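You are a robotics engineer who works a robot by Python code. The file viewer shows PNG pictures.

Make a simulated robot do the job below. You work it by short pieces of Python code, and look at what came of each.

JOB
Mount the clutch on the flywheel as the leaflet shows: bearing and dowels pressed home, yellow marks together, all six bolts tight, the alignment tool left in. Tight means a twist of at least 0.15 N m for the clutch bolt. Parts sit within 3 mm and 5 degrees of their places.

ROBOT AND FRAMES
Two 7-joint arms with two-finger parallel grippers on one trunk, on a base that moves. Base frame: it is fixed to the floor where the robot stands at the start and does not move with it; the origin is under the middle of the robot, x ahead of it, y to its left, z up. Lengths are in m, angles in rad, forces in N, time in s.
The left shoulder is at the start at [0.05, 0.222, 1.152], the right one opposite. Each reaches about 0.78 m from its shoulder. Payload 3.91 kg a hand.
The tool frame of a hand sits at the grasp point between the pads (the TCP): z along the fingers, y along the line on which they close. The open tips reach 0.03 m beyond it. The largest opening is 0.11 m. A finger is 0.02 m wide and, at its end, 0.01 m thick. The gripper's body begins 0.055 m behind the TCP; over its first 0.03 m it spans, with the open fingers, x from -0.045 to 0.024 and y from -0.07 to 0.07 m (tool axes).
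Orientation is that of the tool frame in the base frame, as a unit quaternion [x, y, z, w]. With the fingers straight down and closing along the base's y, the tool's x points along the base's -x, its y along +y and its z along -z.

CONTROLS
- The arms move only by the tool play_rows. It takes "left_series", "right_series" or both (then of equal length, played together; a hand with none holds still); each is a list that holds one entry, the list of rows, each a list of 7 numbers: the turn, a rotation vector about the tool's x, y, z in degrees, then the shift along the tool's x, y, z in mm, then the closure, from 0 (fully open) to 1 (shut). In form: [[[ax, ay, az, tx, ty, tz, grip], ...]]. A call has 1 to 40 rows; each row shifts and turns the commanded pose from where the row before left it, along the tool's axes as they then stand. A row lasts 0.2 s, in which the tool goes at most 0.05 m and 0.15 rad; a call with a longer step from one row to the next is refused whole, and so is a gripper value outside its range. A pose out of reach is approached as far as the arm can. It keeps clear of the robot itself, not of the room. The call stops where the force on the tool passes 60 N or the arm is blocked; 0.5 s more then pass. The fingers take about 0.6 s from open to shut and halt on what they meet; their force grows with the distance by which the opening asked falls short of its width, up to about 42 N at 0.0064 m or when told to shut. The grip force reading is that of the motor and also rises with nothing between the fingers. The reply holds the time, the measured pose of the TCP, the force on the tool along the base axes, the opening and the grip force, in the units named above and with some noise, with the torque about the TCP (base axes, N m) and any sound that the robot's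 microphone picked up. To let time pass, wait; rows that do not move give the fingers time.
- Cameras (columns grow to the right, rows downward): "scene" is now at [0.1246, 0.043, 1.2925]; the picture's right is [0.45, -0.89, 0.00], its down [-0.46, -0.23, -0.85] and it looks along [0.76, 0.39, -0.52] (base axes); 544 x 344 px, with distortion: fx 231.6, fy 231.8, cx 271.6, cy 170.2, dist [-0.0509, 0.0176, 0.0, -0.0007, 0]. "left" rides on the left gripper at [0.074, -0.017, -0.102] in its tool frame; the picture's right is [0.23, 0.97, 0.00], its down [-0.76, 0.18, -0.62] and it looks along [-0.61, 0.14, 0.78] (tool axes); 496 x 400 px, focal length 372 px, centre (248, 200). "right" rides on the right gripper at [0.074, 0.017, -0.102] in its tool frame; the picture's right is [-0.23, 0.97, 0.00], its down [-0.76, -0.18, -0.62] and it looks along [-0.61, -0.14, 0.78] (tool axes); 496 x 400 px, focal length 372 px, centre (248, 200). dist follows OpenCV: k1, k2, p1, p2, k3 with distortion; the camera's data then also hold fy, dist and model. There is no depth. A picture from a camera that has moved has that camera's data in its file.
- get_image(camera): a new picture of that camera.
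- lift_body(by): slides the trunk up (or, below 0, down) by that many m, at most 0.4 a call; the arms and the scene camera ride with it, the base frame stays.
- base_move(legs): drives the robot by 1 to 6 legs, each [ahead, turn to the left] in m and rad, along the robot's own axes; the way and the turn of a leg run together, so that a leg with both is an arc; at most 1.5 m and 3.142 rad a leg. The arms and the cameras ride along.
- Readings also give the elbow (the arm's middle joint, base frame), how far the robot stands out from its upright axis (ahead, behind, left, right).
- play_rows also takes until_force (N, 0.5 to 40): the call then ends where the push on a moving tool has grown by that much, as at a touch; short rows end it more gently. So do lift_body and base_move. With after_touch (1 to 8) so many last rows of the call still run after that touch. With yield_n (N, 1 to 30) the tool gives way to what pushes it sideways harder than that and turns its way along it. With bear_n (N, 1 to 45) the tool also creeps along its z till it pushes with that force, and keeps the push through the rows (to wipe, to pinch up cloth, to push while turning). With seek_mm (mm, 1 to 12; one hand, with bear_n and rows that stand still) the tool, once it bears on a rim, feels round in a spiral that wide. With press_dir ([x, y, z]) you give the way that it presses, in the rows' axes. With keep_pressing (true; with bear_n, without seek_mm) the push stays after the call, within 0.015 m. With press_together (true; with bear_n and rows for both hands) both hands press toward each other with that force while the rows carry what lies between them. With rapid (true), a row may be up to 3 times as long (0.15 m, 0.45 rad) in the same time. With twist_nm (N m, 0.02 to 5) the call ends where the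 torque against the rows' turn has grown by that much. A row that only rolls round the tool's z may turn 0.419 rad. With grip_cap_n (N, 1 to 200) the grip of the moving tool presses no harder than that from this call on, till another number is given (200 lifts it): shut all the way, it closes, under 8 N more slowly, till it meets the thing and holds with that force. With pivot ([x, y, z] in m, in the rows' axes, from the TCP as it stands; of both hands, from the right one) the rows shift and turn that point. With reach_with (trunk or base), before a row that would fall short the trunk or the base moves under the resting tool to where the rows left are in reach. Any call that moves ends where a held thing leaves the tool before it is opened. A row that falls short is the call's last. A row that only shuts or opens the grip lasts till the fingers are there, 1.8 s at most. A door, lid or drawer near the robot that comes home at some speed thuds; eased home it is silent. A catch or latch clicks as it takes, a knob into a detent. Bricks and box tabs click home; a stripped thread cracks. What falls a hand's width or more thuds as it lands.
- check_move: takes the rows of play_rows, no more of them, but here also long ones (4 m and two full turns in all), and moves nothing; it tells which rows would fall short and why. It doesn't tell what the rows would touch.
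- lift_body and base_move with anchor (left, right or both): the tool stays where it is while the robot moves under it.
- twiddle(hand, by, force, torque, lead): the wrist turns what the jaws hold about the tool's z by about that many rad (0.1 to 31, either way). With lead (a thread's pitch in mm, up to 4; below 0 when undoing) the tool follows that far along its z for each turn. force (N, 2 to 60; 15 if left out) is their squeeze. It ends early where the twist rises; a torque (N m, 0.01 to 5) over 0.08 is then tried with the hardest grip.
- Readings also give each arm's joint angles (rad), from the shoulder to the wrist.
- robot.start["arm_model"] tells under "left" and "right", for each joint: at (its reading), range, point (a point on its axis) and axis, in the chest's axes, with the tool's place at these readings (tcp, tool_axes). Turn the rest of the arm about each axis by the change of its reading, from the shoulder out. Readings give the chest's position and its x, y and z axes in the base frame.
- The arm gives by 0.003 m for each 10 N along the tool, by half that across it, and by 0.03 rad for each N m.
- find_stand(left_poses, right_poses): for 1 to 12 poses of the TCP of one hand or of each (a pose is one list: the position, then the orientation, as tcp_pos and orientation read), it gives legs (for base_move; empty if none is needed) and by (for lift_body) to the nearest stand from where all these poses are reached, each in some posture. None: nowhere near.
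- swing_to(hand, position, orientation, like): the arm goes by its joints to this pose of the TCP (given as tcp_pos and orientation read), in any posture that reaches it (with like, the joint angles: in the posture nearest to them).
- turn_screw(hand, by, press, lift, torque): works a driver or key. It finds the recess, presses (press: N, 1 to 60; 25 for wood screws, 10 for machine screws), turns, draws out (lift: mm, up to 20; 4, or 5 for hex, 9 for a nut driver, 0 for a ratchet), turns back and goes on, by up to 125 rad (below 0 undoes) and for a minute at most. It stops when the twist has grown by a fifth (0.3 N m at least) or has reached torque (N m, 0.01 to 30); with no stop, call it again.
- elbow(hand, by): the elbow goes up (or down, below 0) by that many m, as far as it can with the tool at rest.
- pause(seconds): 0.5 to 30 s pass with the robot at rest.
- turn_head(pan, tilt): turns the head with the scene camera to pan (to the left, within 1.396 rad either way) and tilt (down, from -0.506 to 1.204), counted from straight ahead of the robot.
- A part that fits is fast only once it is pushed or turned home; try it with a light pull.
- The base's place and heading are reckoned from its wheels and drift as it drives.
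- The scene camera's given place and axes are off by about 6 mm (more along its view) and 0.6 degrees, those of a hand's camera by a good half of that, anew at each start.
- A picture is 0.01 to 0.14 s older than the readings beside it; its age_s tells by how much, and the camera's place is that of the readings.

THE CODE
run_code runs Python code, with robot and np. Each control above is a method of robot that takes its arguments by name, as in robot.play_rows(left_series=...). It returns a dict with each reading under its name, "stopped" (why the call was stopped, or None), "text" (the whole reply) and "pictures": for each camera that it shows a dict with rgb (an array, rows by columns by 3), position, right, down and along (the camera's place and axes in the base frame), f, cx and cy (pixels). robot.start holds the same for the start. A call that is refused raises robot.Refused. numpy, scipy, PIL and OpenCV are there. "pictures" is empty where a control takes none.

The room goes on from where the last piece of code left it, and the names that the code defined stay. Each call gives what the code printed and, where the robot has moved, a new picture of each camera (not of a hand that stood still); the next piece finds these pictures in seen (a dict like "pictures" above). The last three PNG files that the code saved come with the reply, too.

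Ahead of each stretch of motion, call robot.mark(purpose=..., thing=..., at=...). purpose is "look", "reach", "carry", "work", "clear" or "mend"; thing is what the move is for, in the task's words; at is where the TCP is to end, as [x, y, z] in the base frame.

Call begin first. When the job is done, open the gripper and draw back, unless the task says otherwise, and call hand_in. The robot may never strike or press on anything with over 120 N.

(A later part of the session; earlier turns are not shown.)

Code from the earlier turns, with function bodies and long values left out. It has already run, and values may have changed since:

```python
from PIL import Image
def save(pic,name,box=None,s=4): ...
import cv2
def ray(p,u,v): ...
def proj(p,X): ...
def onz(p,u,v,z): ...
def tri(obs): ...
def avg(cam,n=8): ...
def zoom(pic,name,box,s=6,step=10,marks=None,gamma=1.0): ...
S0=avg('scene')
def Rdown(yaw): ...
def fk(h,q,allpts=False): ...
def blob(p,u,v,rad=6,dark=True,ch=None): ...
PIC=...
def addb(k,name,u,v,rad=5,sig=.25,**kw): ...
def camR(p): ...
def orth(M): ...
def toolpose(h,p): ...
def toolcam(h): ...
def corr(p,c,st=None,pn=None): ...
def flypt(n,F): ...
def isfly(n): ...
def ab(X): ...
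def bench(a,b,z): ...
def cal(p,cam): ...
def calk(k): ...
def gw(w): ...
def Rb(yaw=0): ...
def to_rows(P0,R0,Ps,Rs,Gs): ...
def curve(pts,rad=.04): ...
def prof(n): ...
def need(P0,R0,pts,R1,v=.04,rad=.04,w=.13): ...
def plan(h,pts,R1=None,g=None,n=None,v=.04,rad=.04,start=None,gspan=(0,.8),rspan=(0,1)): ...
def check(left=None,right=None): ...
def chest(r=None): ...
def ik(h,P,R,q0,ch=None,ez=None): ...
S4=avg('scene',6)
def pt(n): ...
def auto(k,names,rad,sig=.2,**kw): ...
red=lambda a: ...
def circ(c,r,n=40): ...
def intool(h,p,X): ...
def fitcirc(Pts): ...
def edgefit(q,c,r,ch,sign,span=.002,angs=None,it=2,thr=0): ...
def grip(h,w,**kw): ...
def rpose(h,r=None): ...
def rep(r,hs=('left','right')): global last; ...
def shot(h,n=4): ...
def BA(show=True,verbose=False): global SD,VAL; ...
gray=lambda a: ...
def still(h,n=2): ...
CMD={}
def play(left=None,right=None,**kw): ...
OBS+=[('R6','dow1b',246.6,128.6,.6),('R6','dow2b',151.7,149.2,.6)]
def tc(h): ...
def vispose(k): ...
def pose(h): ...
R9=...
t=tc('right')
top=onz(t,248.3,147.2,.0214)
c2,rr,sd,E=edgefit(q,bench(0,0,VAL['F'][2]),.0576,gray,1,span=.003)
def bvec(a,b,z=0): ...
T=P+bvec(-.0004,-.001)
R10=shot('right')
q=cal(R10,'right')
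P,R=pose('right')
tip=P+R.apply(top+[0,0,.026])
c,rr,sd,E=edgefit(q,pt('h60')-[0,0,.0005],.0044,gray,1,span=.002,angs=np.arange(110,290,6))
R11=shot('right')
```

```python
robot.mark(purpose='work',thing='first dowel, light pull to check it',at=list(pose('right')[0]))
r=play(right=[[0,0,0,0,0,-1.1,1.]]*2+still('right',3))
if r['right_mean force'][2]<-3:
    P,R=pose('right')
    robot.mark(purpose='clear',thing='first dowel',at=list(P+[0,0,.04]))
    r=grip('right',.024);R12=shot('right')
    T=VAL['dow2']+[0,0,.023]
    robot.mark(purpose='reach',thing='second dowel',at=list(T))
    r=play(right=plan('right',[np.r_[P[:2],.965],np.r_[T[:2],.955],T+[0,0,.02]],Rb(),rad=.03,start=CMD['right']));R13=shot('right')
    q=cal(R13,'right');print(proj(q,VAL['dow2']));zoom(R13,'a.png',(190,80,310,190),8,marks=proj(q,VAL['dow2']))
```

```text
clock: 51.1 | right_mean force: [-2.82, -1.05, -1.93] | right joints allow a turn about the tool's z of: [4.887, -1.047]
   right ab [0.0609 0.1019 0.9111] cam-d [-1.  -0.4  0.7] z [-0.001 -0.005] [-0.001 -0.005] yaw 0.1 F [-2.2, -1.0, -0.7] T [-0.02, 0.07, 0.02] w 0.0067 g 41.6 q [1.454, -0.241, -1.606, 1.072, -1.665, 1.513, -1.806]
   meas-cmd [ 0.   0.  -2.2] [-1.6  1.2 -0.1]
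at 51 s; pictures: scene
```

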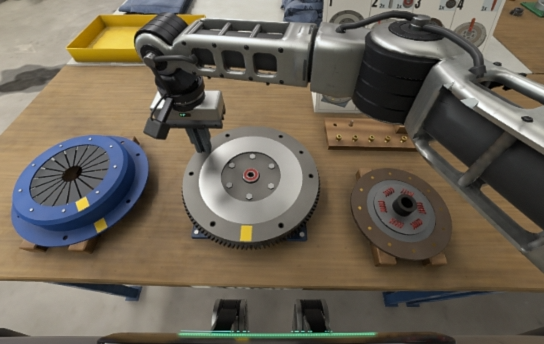

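```python
r=play(right=[[0,0,0,0,0,-1.6,1.]]+still('right',3))
if r['right_mean force'][2]<-4:
    P,R=pose('right')
    robot.mark(purpose='clear',thing='first dowel',at=list(P+[0,0,.04]))
    r=grip('right',.024);R12=shot('right')
    T=VAL['dow2']+[0,0,.023]
    robot.mark(purpose='reach',thing='second dowel',at=list(T))
    r=play(right=plan('right',[np.r_[P[:2],.965],np.r_[T[:2],.955],T+[0,0,.02]],Rb(),rad=.03,start=CMD['right']));R13=shot('right')
    q=cal(R13,'right');print(proj(q,VAL['dow2']));zoom(R13,'a.png',(190,80,310,190),8,marks=proj(q,VAL['dow2']))
```

```text
clock: 52.0 | right_mean force: [-2.22, -0.64, -4.21] | right joints allow a turn about the tool's z of: [4.887, -1.047]
   right ab [0.0609 0.1019 0.9111] cam-d [-1.  -0.4  0.7] z [-0.001 -0.005] [-0.001 -0.004] yaw 0.1 F [-1.9, 0.1, -3.6] T [0.01, 0.06, 0.0] w 0.0067 g 41.8 q [1.454, -0.239, -1.606, 1.072, -1.665, 1.513, -1.806]
   meas-cmd [-0.  -0.  -3.8] [-1.6  1.3 -0.1]
clock: 53.0 | right_mean force: [-0.36, 0.41, 0.17] | right joints allow a turn about the tool's z of: [4.887, -1.047]
   right ab [0.0608 0.1015 0.9108] cam-d [-1.2 -0.7  0.3] z [ 0.002 -0.003] [ 0.001 -0.002] yaw 0.0 F [0.4, -0.2, 0.5] T [0.0, -0.01, -0.01] w 0.0235 g 0.0 q [1.454, -0.237, -1.607, 1.077, -1.667, 1.511, -1.801]
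   meas-cmd [-0.1 -0.4 -4. ] [ 0.7 -1.8 -1.7]
clock: 56.4 | right joints allow a turn about the tool's z of: [5.411, -0.524]
   right ab [ 0.1856 -0.2405  0.8916] cam-d [-0.1 -0.3  0.3] z [ 0.002 -0.004] [ 0.001 -0.003] yaw 0.1 F [-0.5, 0.5, -0.2] T [0.02, -0.03, -0.02] w 0.0235 g 0.0 q [1.424, 0.579, -1.569, 1.258, -1.665, 1.461, -2.438]
   meas-cmd [-0.3 -0.3 -2.1] [-3.6 -1.9  1.9]
[250.4039 127.7082]
at 56 s; pictures: scene, right, a.png
```

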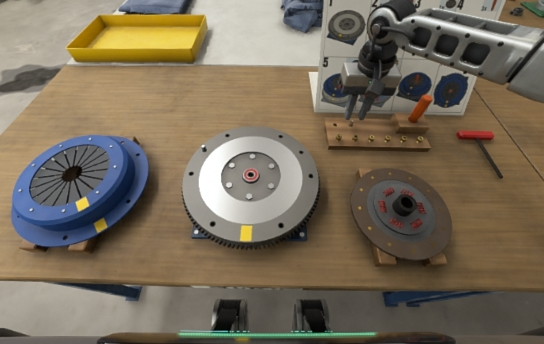

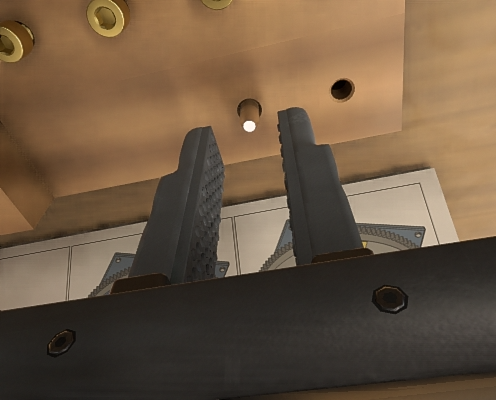

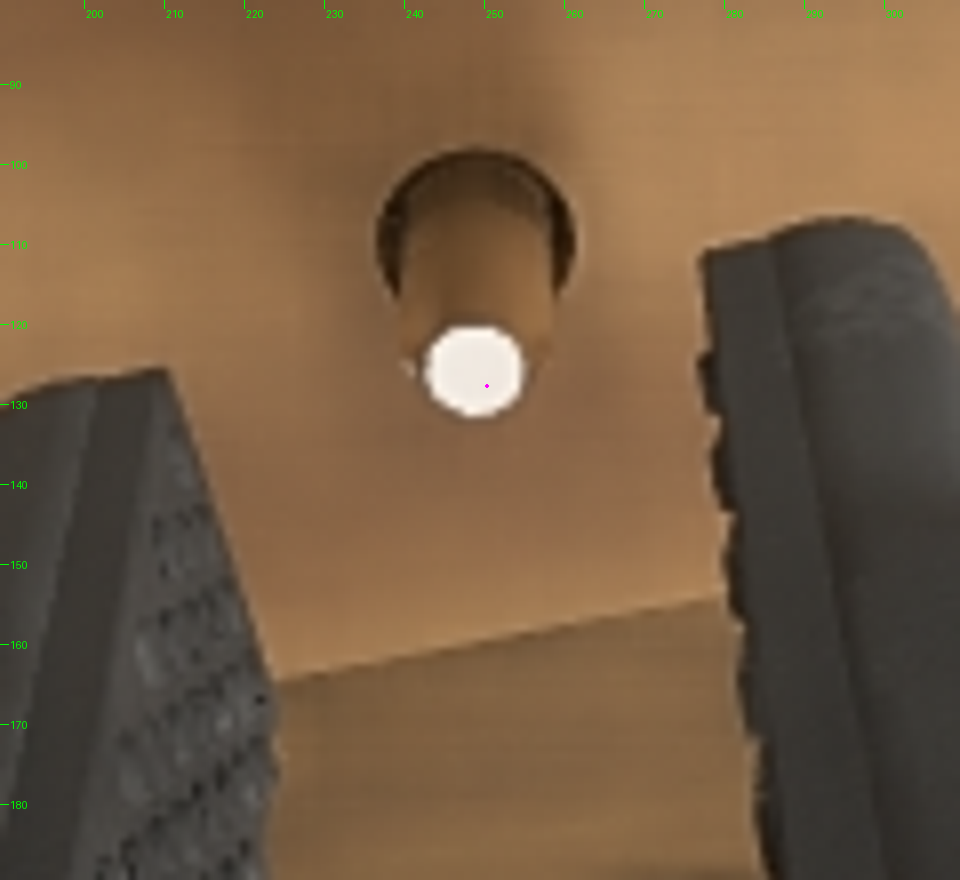

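```python
def grip(h,w,**kw):
    r=play(**{h:[[0,0,0,0,0,0,gw(w)]]},**kw)
    if w>0: CMD[h]=pose(h)
    return r
CMD['right']=pose('right')
q=cal(R13,'right');d2=onz(q,248.8,125.8,.8507);T=d2+[0,0,.022];print(ab(d2))
r=play(right=plan('right',[T],None,v=.009))
r=grip('right',0);R14=shot('right')
(u,v),ar=blob(R14,248,148,11,dark=False,ch=lambda a:a[...,2]);P,R=pose('right');top=onz(t,u,v,P[2]-.8507);print(u,v,ar,top)
if .004<r['right_gripper_width']<.009:
    H_=pt('h-60');T=H_-Rb().apply([top[0],0,0])+[0,0,.068]
    robot.mark(purpose='carry',thing='second dowel',at=list(H_+[0,0,.036]))
    r=play(right=plan('right',[np.r_[P[:2],.965],np.r_[T[:2],.965],T],Rb(),rad=.035,v=.03));R15=shot('right')
    q=cal(R15,'right');P,R=pose('right');tip=P+R.apply(top+[0,0,.026])
    c,rr,sd,E=edgefit(q,H_-[0,0,.0005],.0044,gray,1,span=.002);print(ab(c),ab(H_),rr,sd,'tip',ab(tip))
    zoom(R15,'a.png',(210,70,290,165),10,marks=np.r_[proj(q,circ(c,rr)),proj(q,circ(tip+[0,0,.001],.004))])
```

```text
[ 0.185  -0.2406  0.8507]
clock: 57.4 | right joints allow a turn about the tool's z of: [5.411, -0.524]
   right ab [ 0.1861 -0.2397  0.8741] cam-d [-0.9 -0.3 -0.2] z [ 0.001 -0.003] [ 0.    -0.003] yaw 0.0 F [0.9, -0.3, -0.3] T [0.02, 0.01, 0.0] w 0.0235 g 0.0 q [1.393, 0.571, -1.578, 1.241, -1.681, 1.426, -2.443]
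   meas-cmd [1.2 0.9 1.4] [ 0.2  0.6 -1.7]
clock: 58.0 | right_mean force: [0.06, 0.06, -0.35] | right joints allow a turn about the tool's z of: [5.411, -0.524]
   right ab [ 0.1861 -0.2396  0.874 ] cam-d [-1.  -0.4 -0.2] z [ 0.001 -0.003] [ 0.    -0.003] yaw 0.0 F [-0.6, 0.5, -0.3] T [0.01, 0.02, 0.0] w 0.006 g 41.9 q [1.393, 0.571, -1.578, 1.241, -1.681, 1.426, -2.443]
   meas-cmd [1.1 1.  1.3] [ 0.2  0.6 -1.6]
248.6813521430774 150.21594588344126 101.34375 [-0.0002 -0.0002  0.0233]
clock: 61.0 | right joints allow a turn about the tool's z of: [4.712, -1.047]
   right ab [ 0.0579 -0.1007  0.947 ] cam-d [-0.5  0.6  0.2] z [-0.007  0.002] [-0.008  0.001] yaw -0.0 F [-0.9, 0.5, -0.5] T [-0.02, 0.0, 0.03] w 0.006 g 41.8 q [1.496, 0.457, -1.532, 1.773, -1.63, 1.588, -1.806]
   meas-cmd [ 1.3  1.3 -0.6] [ 2.5  8.  -2. ]
[ 0.0575 -0.101   0.8806] [ 0.0582 -0.1008  0.8811] 0.0043264126746856025 0.0002242425819061842 tip [ 0.0578 -0.1007  0.8977]
at 61 s; pictures: scene, right, a.png
```

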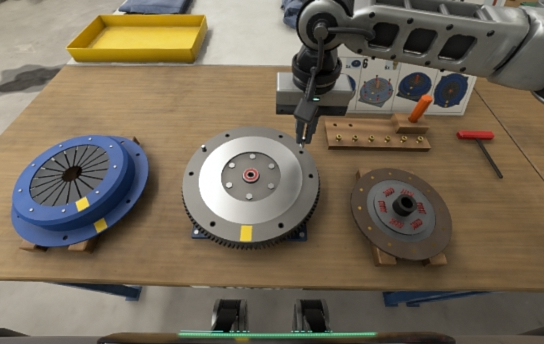

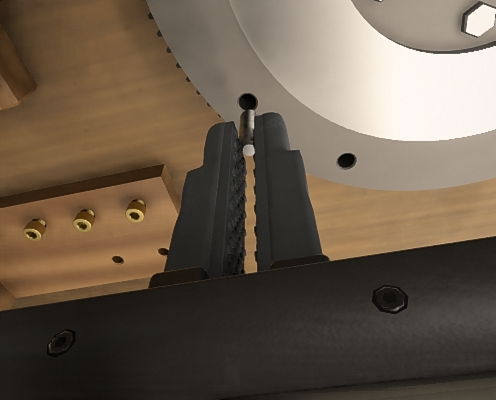

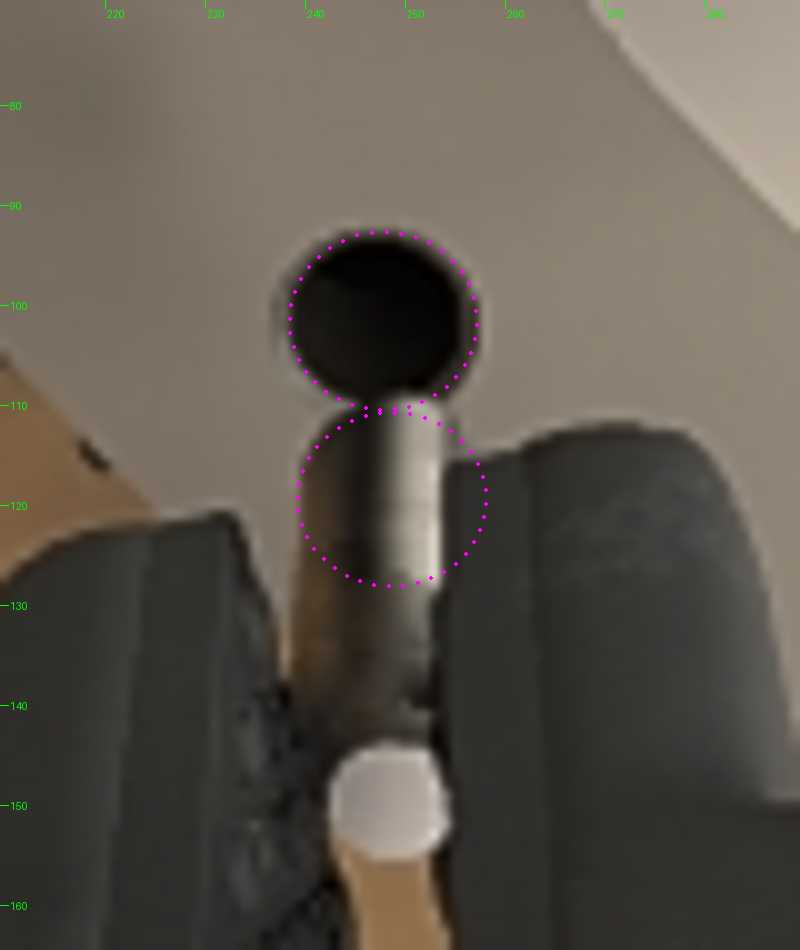

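```python
P,R=pose('right');T=P+bvec(.0002,.0002,-.014)
r=play(right=plan('right',[T],None,v=.007))
robot.mark(purpose='work',thing='second dowel, pressed home',at=list(H_+[0,0,.036]))
r=play(right=still('right',3),bear_n=25,seek_mm=3)
R16=shot('right');zoom(R16,'a.png',(190,80,310,190),8)
if 'snap' in r['text']:
    robot.mark(purpose='work',thing='second dowel, light pull to check it',at=list(pose('right')[0]))
    r=play(right=[[0,0,0,0,0,-1.4,1.]]*2+still('right',3))
```

```text
clock: 62.1 | right joints allow a turn about the tool's z of: [4.887, -1.222]
   right ab [ 0.0589 -0.1008  0.934 ] cam-d [-0.8 -0.3 -0.1] z [-0.008  0.003] [-0.008  0.002] yaw -0.1 F [0.3, -0.1, 0.3] T [0.0, 0.0, -0.01] w 0.006 g 42.2 q [1.471, 0.459, -1.548, 1.766, -1.655, 1.564, -1.813]
   meas-cmd [2.  1.  0.3] [ 2.9  8.6 -2.7]
clock: 66.6 | right_mean force: [-0.01, -0.74, 10.13] | right joints allow a turn about the tool's z of: [4.887, -1.047] | the right tool went since the first touch: [0.0002, 0.0002, -0.0137] | heard: snap | stopped in row 3 (right hand): it sank and bears again, or is held from two sides; the commanded pose is now the measured one
   right ab [ 0.0592 -0.1013  0.9101] cam-d [-0.  -0.4 -0.6] z [-0.004 -0.001] [-0.004 -0.002] yaw 0.0 F [-1.5, -0.7, 2.0] T [-0.04, 0.06, -0.04] w 0.0063 g 42.2 q [1.433, 0.452, -1.578, 1.752, -1.702, 1.529, -1.82]
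clock: 67.6 | right_mean force: [-2.26, -0.39, -4.32] | right joints allow a turn about the tool's z of: [4.887, -1.047]
   right ab [ 0.0593 -0.1013  0.9102] cam-d [-0.  -0.4 -0.6] z [-0.006 -0.003] [-0.006 -0.003] yaw 0.1 F [-3.3, 0.2, -3.9] T [0.01, 0.09, -0.04] w 0.0063 g 42.3 q [1.433, 0.452, -1.578, 1.752, -1.7, 1.531, -1.82]
   meas-cmd [ 0.1  0.  -2.7] [-1.6  1.8  0.8]
at 68 s; pictures: scene, right, a.png
```

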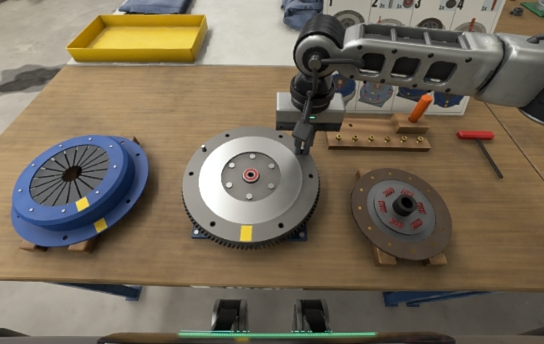

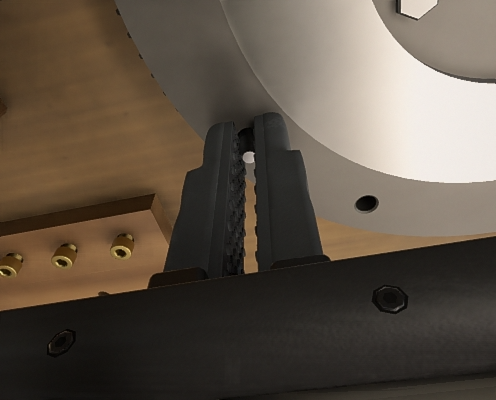

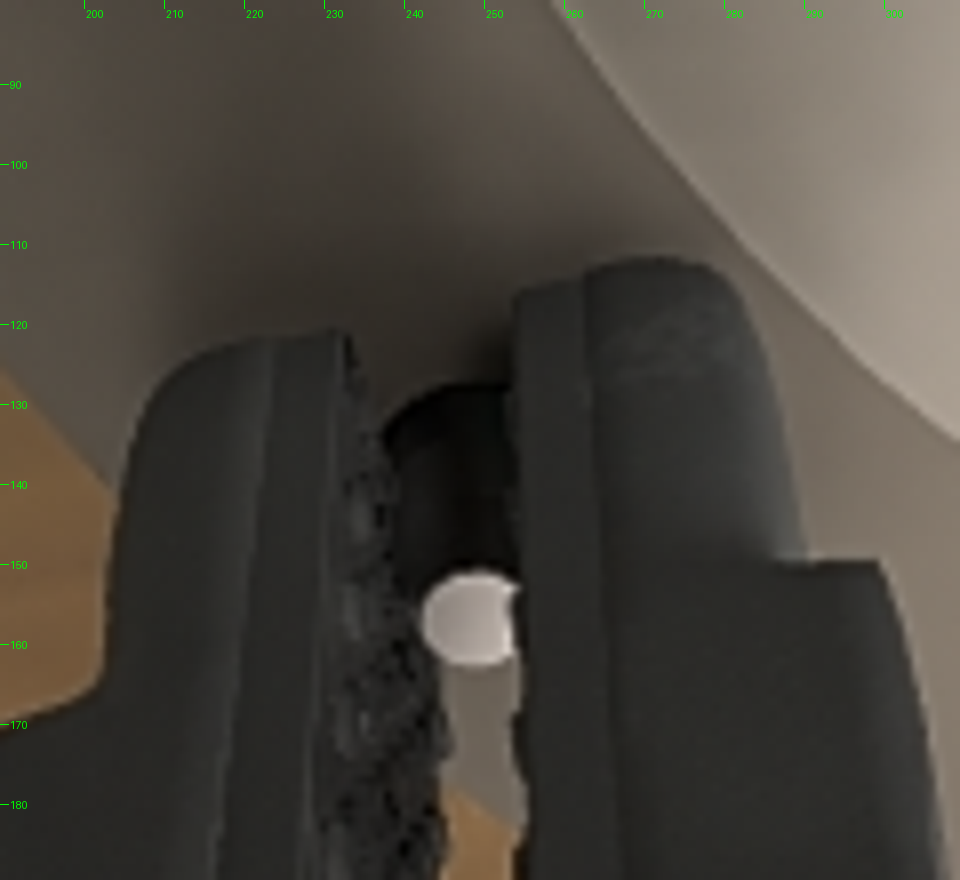

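```python
S16=shot('scene',8);PIC['S16']=(S16,'scene',2)
for k,u,v in [('S0',300.5,202.3),('S1',194.3,89.4),('S2',401.3,184.3),('S4',406.5,201.5)]: addb(k,'hub',u,v,5,sig=.4)
OBS+=[('S2','tool',420.6,87.0,.4),('S0','tool',336,153.2,.5)]
BA(['hub','tool'])
zoom(S16,'a.png',(340,155,465,275),9,marks=proj(calk('S4'),np.r_[circ(VAL['hub'],.017),circ(VAL['hub']-[0,0,.02],.017),circ(VAL['hub']-[0,0,.026],.095,90)]))
zoom(S4,'b.png',(380,85,450,150),14,marks=proj(calk('S4'),np.r_[circ(VAL['tool'],.011,20),circ(VAL['tool']-[0,0,.07],.011,20)]))
zoom(S0,'c.png',(260,180,345,250),12,marks=proj(calk('S0'),np.r_[circ(VAL['hub'],.017),circ(VAL['hub']-[0,0,.02],.017),circ(VAL['hub']-[0,0,.026],.095,90)]))
```

```text
S0 hub 300.6 202.46 25.7
S1 hub 193.95 89.74 29.0
S2 hub 400.69 185.11 77.8
S4 hub 406.72 201.89 76.2
cost 14.726487938495884
hub [0.6167 0.2011 0.8817] [1.2 1.  1.6] [-0.0543 -0.2894  0.8817]
tool [0.8743 0.1683 0.928 ] [4.1 1.7 2.6] [ 0.186  -0.3879  0.928 ]
at 68 s; pictures: a.png, b.png, c.png
```

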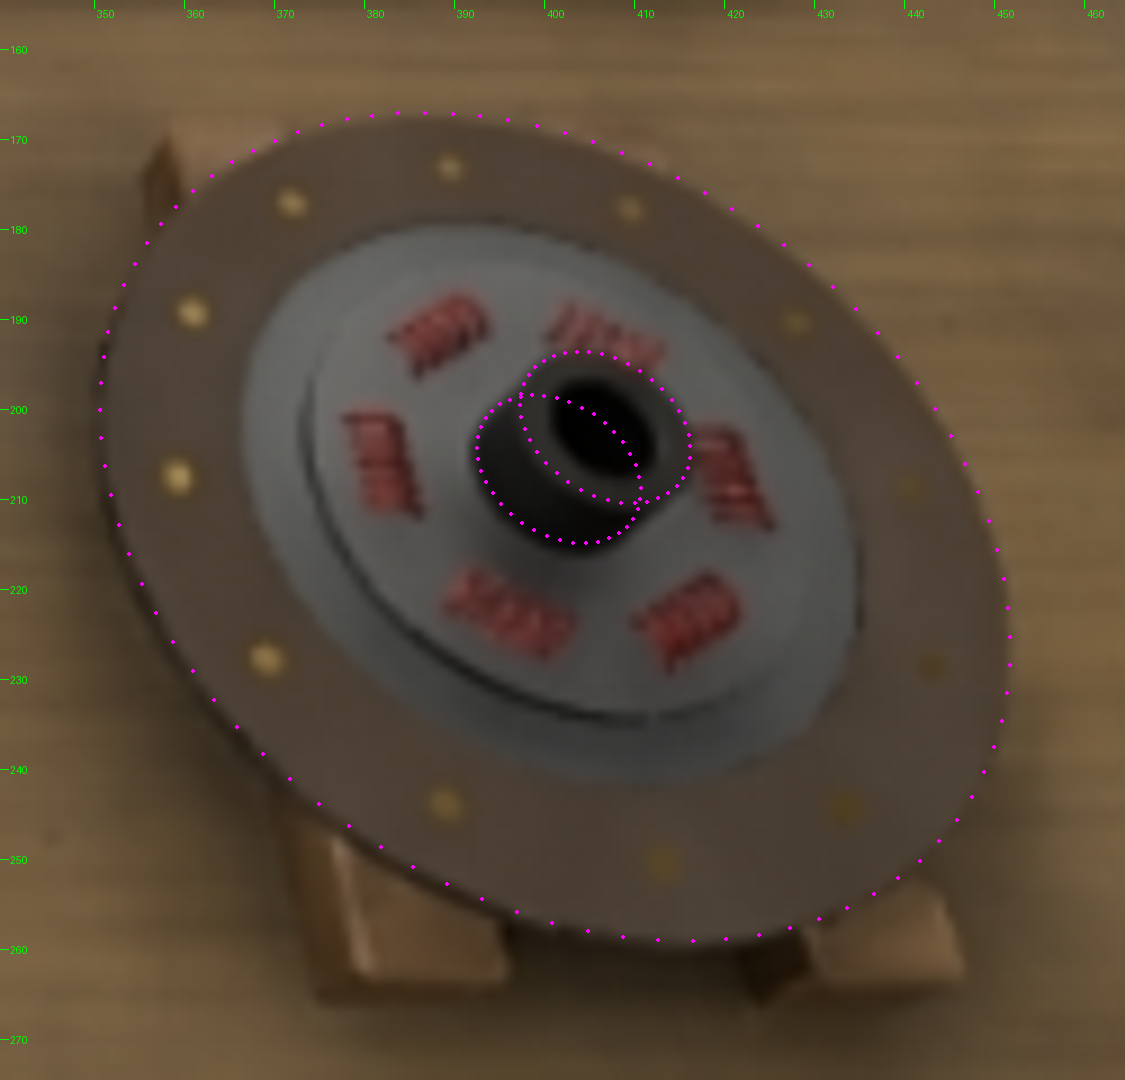

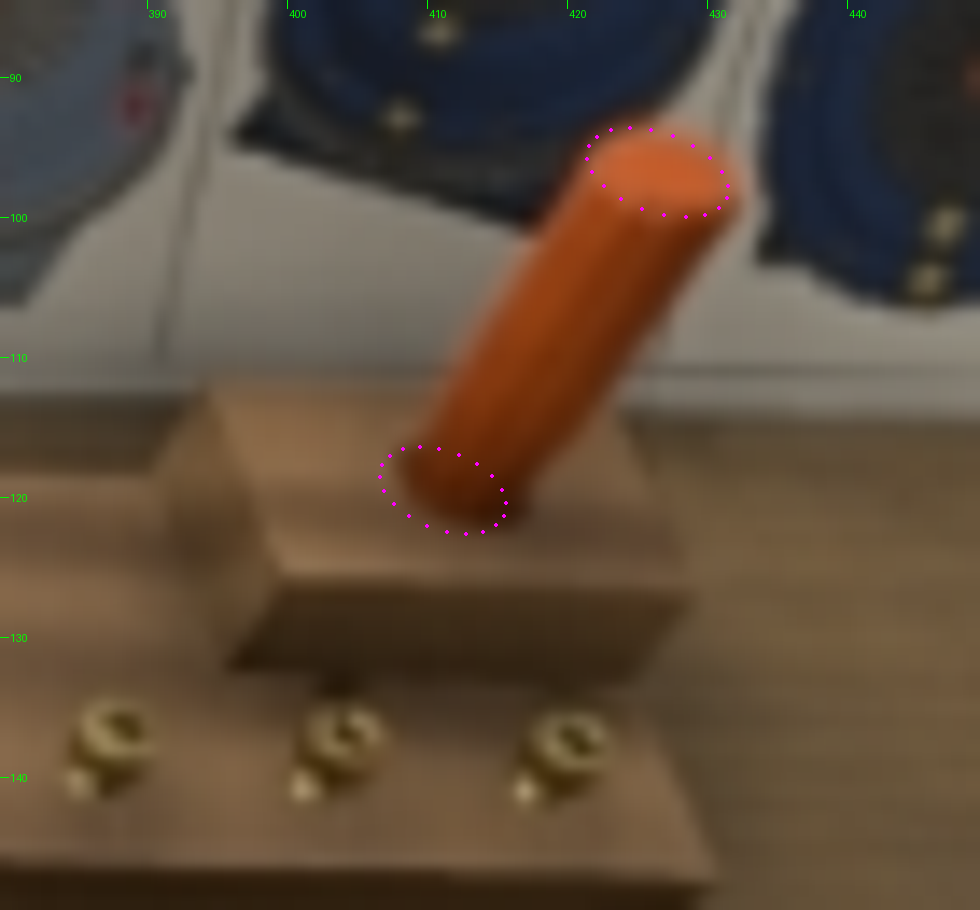

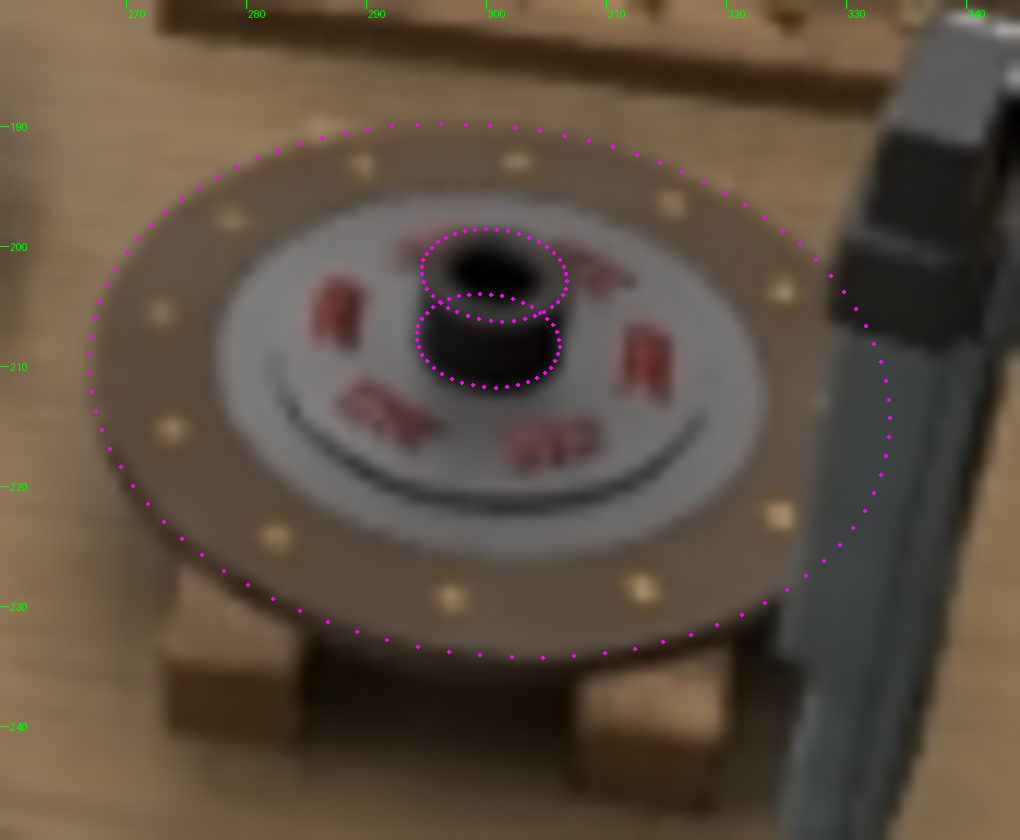

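```python
P,R=pose('right')
robot.mark(purpose='clear',thing='second dowel',at=list(P+[0,0,.04]))
r=grip('right',.024)
T=VAL['hub']+[0,0,.015]
robot.mark(purpose='reach',thing='clutch disc',at=list(T))
r=play(right=plan('right',[np.r_[P[:2],.965],np.r_[T[:2],.965],T+[0,0,.03]],Rb(),rad=.03,g=gw(.058),gspan=(.15,.6)));R17=shot('right')
q=cal(R17,'right');zoom(R17,'a.png',(170,50,330,200),7,marks=proj(q,np.r_[circ(VAL['hub'],.017),circ(VAL['hub'],.0105)]),gamma=.6)
```

```text
clock: 68.6 | right_mean force: [-0.23, -0.32, -0.65] | right joints allow a turn about the tool's z of: [4.887, -1.047]
   right ab [ 0.0595 -0.1013  0.9105] cam-d [ 0.  -0.4 -0.6] z [-0.005 -0.002] [-0.006 -0.003] yaw 0.0 F [0.3, -0.8, -0.8] T [-0.03, 0.05, 0.01] w 0.0245 g 0.1 q [1.433, 0.452, -1.576, 1.752, -1.7, 1.531, -1.82]
   meas-cmd [ 0.3  0.  -2.4] [-0.2  0.9 -0.3]
clock: 71.2 | right joints allow a turn about the tool's z of: [4.887, -0.873]
   right ab [-0.054  -0.289   0.9288] cam-d [-0.5 -0.4  0.5] z [ 0.003 -0.003] [ 0.003 -0.003] yaw 0.1 F [0.2, 0.1, 0.5] T [0.03, 0.02, 0.03] w 0.058 g 0.1 q [1.379, 1.25, -1.515, 2.382, -1.707, 1.531, -1.99]
   meas-cmd [0.3 0.4 2.1] [-3.3 -3.   1.9]
at 71 s; pictures: scene, right, a.png
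```

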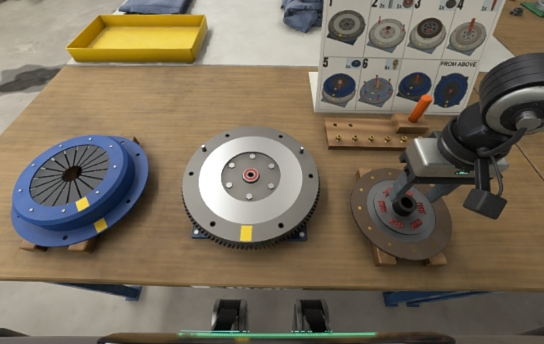

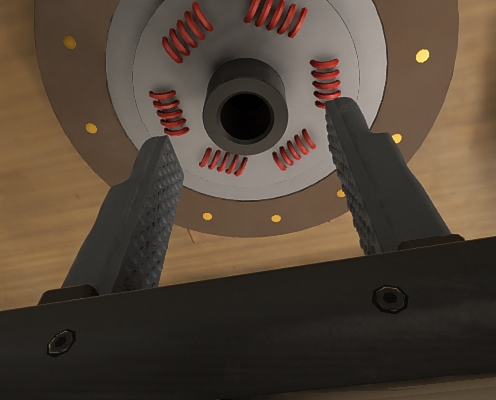

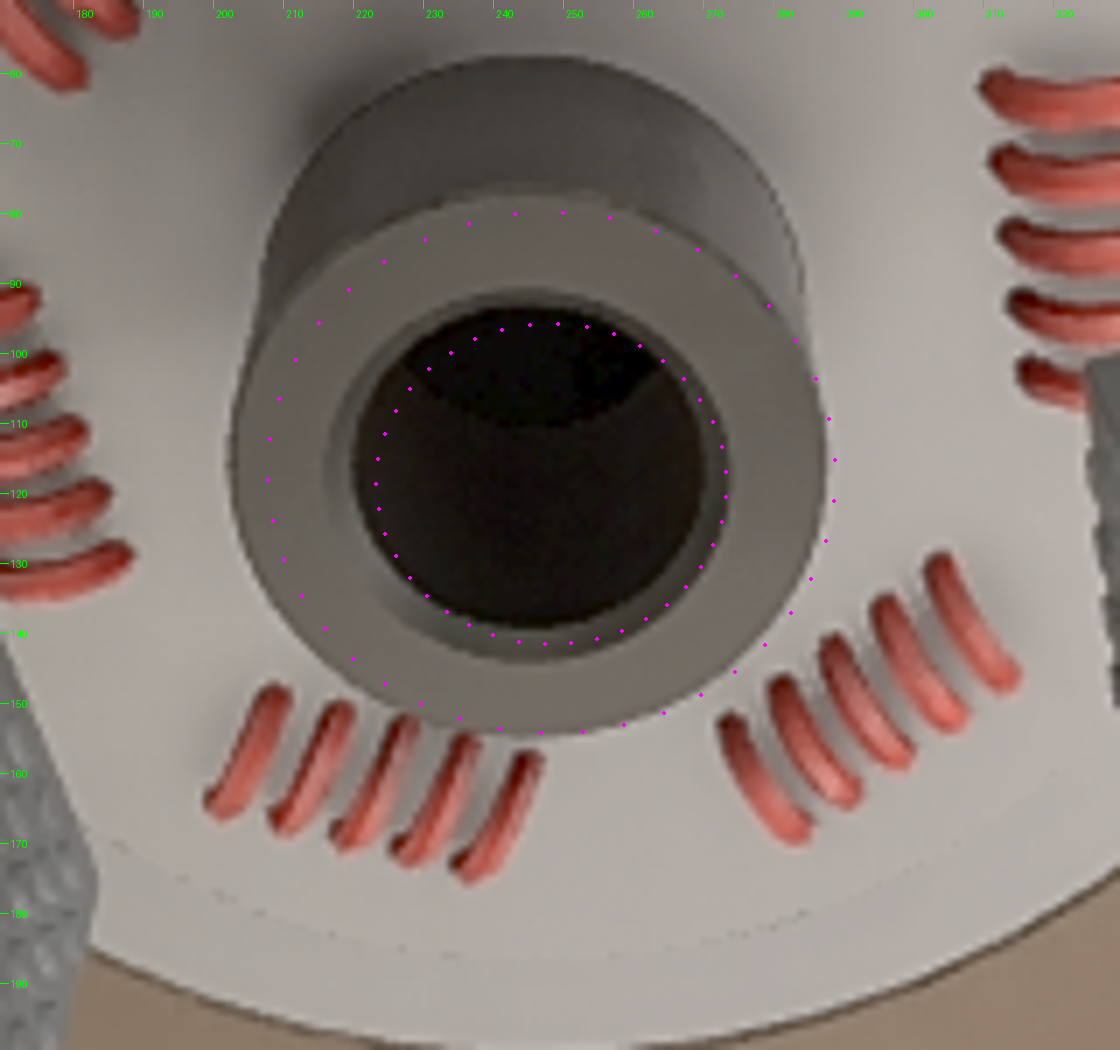

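```python
hubc,rr,sd,E=edgefit(q,VAL['hub']-[0,0,.0012],.0108,gray,1,span=.002);hubc[2]+=.0012;print(ab(hubc),rr,sd)
hub2,rr,sd,E=edgefit(q,VAL['hub']-[0,0,.026],.095,gray,1,span=.003);print(ab(hub2),rr,sd,len(E))
for uv in [(69,42),(91,128),(422,56),(207,216),(276,218)]:
    (u,v),ar=blob(R17,*uv,11,dark=False,ch=lambda a:a[...,0]);d=ab(onz(q,u,v,hub2[2]))-ab(hub2);print('rivet',np.degrees(np.arctan2(d[1],d[0])),np.hypot(*d[:2]))
for uv in [(168,112),(326,83),(223,161),(294,149),(187,33)]:
    d=ab(onz(q,*uv,hub2[2]+.005))-ab(hub2);print('spring',np.degrees(np.arctan2(d[1],d[0])),np.hypot(*d[:2]))
S17=shot('scene',16)
q0,q4=calk('S0'),calk('S4')
BL=onz(q4,315,111,.823);BR=onz(q4,463,113.5,.823);print(ab(BL),ab(BR))
X,e=tri([(q0,366,129.3),(calk('S2'),453,38.2)]);print(ab(X),e)
ex=(BR-BL)/np.linalg.norm(BR-BL);ey=X-BL;ey-=ex*(ey@ex);ey/=np.linalg.norm(ey);print(ab(BL+ey*.25))
def rect(q,x0,x1,y0,y1,res=.00016):
    xs,ys=np.meshgrid(np.arange(x0,x1,res),np.arange(y1,y0,-res));uv=proj(q,BL+np.outer(xs.ravel(),ex)+np.outer(ys.ravel(),ey)).astype(np.float32)
    return cv2.remap(q['rgb'],uv[:,0].reshape(xs.shape),uv[:,1].reshape(xs.shape),cv2.INTER_LANCZOS4)
ims=[rect(qq,.14,.31,.11,.19) for qq in (cal(S17,'scene'),calk('S2'))]
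Image.fromarray(np.clip(np.vstack(ims)*1.45,0,255).astype(np.uint8)).save('a.png')
```

```text
[-0.0546 -0.2898  0.8817] 0.011445212537536718 0.0005025515439427636
[-0.055  -0.2907  0.8557] 0.09487436419336329 0.00013602864926564928 27
rivet -119.75557302429154 0.079976116702035
rivet -89.81749811483544 0.08029323864093539
rivet 89.95843895427774 0.08029114669666729
rivet -29.970614515066128 0.08051672070986
rivet -0.025373294719704818 0.08054694076622348
spring -92.11194949720074 0.037546190200650066
spring 88.34993834086336 0.03706491072333519
spring -31.877221705733792 0.03649981115838121
spring 29.239518222642754 0.03665153064802568
spring -152.4787417093324 0.03730985208256408
[ 0.2469 -0.1565  0.823 ] [ 0.2539 -0.5788  0.823 ]
[ 0.3312 -0.501   0.972 ] [0.57, 0.57]
[ 0.3635 -0.1546  1.0441]
at 71 s; pictures: a.png
```

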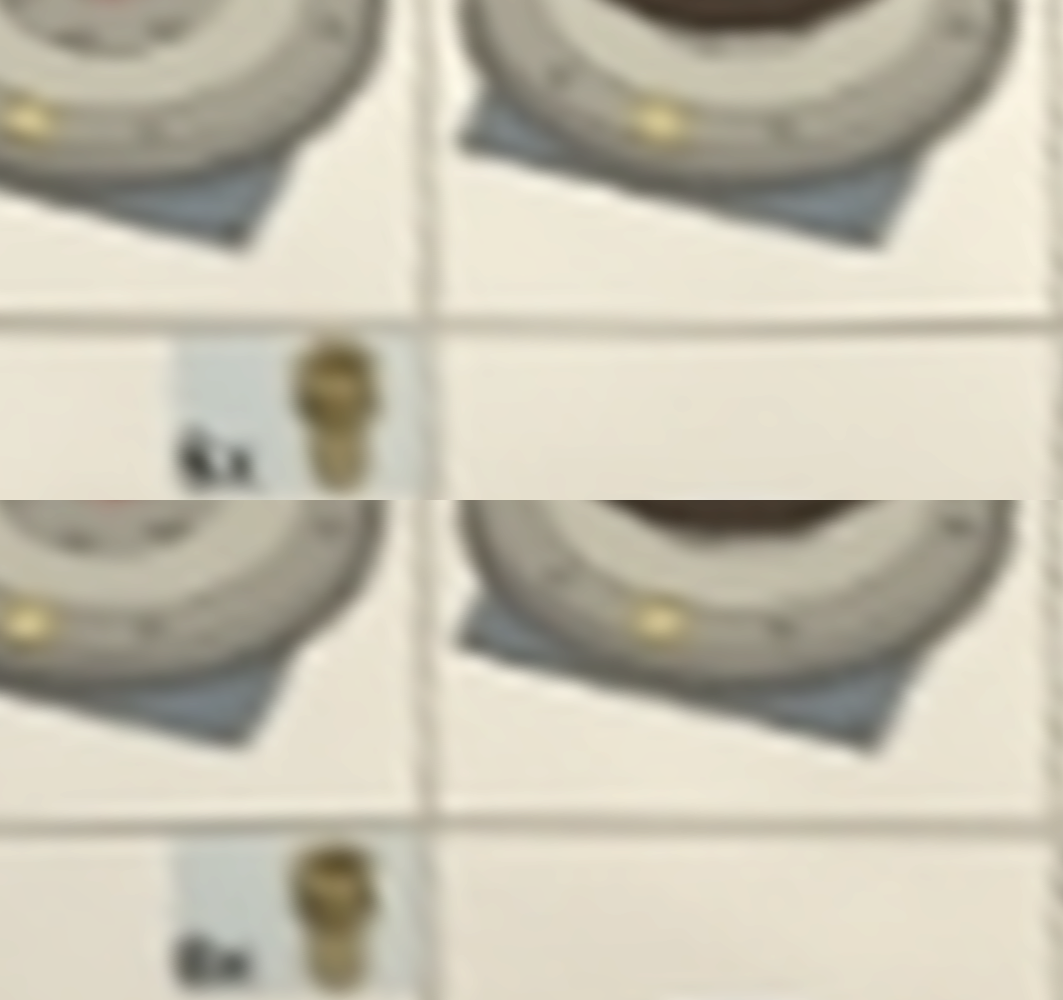

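```python
ims=[rect(qq,.205,.42,.14,.26,.00015).astype(float) for qq in (cal(S17,'scene'),calk('S2'))]
Image.fromarray(np.clip(ims[0]*1.45,0,255).astype(np.uint8)).save('a.png')
T=np.r_[hub2[:2],.8817+.015]
r=play(right=plan('right',[T],Rb(),v=.012,g=gw(.05),gspan=(0,.01)))
r=grip('right',0);R18=shot('right');q=cal(R18,'right');P,R=pose('right')
dc,rr,sd,E=edgefit(q,hub2,.095,gray,1,span=.003);print(ab(dc),rr,sd,len(E));dct=R.inv().apply(dc-P);print(dct)
if .03<r['right_gripper_width']<.038:
    T=bench(0,0,.8811+.05+.025)
    robot.mark(purpose='carry',thing='clutch disc',at=list(bench(0,0,.931)))
    r=play(right=plan('right',[np.r_[P[:2],.98],np.r_[T[:2],.98],T],Rb(),rad=.025,v=.03)+still('right',3));R19=shot('right');S19=shot('scene')
    save(R19,'b.png',None,2.5);zoom(S19,'c.png',(170,110,330,260),7)
```

```text
clock: 72.3 | right joints allow a turn about the tool's z of: [4.887, -0.873]
   right ab [-0.0557 -0.2917  0.8958] cam-d [0.1 0.1 0.2] z [-0.001  0.002] [0.001 0.003] yaw 0.1 F [0.1, 0.6, 0.1] T [0.01, -0.05, 0.02] w 0.0498 g 0.0 q [1.299, 1.257, -1.564, 2.363, -1.81, 1.452, -2.005]
   meas-cmd [-0.3 -0.8  1.2] [-1.  -2.4  3.5]
clock: 72.9 | right_mean force: [0.06, 0.34, 0.31] | right joints allow a turn about the tool's z of: [4.887, -0.873]
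   right ab [-0.0557 -0.2914  0.896 ] cam-d [0.1 0.1 0.2] z [0.001 0.004] [0.002 0.004] yaw 0.1 F [0.0, 0.6, 0.5] T [0.0, -0.01, 0.01] w 0.0343 g 42.7 q [1.299, 1.258, -1.562, 2.365, -1.81, 1.45, -2.005]
   meas-cmd [-0.3 -0.4  1.4] [ 0.8 -3.5  3.8]
[-0.0549 -0.2914  0.8557] 0.09443843827830192 0.000319327901722127 19
[-0.0007 -0.0001  0.0403]
clock: 76.8 | right_mean force: [0.01, -0.04, -8.43] | right joints allow a turn about the tool's z of: [4.538, -1.396]
   right ab [ 0.0034 -0.001   0.955 ] cam-d [-0.1 -0.5  1. ] z [-0.002 -0.001] [-0.002 -0.001] yaw 0.0 F [-0.3, 0.1, -8.8] T [0.02, 0.02, 0.0] w 0.0348 g 42.0 q [1.52, 0.157, -1.546, 1.74, -1.616, 1.593, -1.541]
   meas-cmd [ 1.7 -1.2  0.5] [-0.  -1.6  4.5]
at 77 s; pictures: scene, right, a.png, b.png, c.png
```

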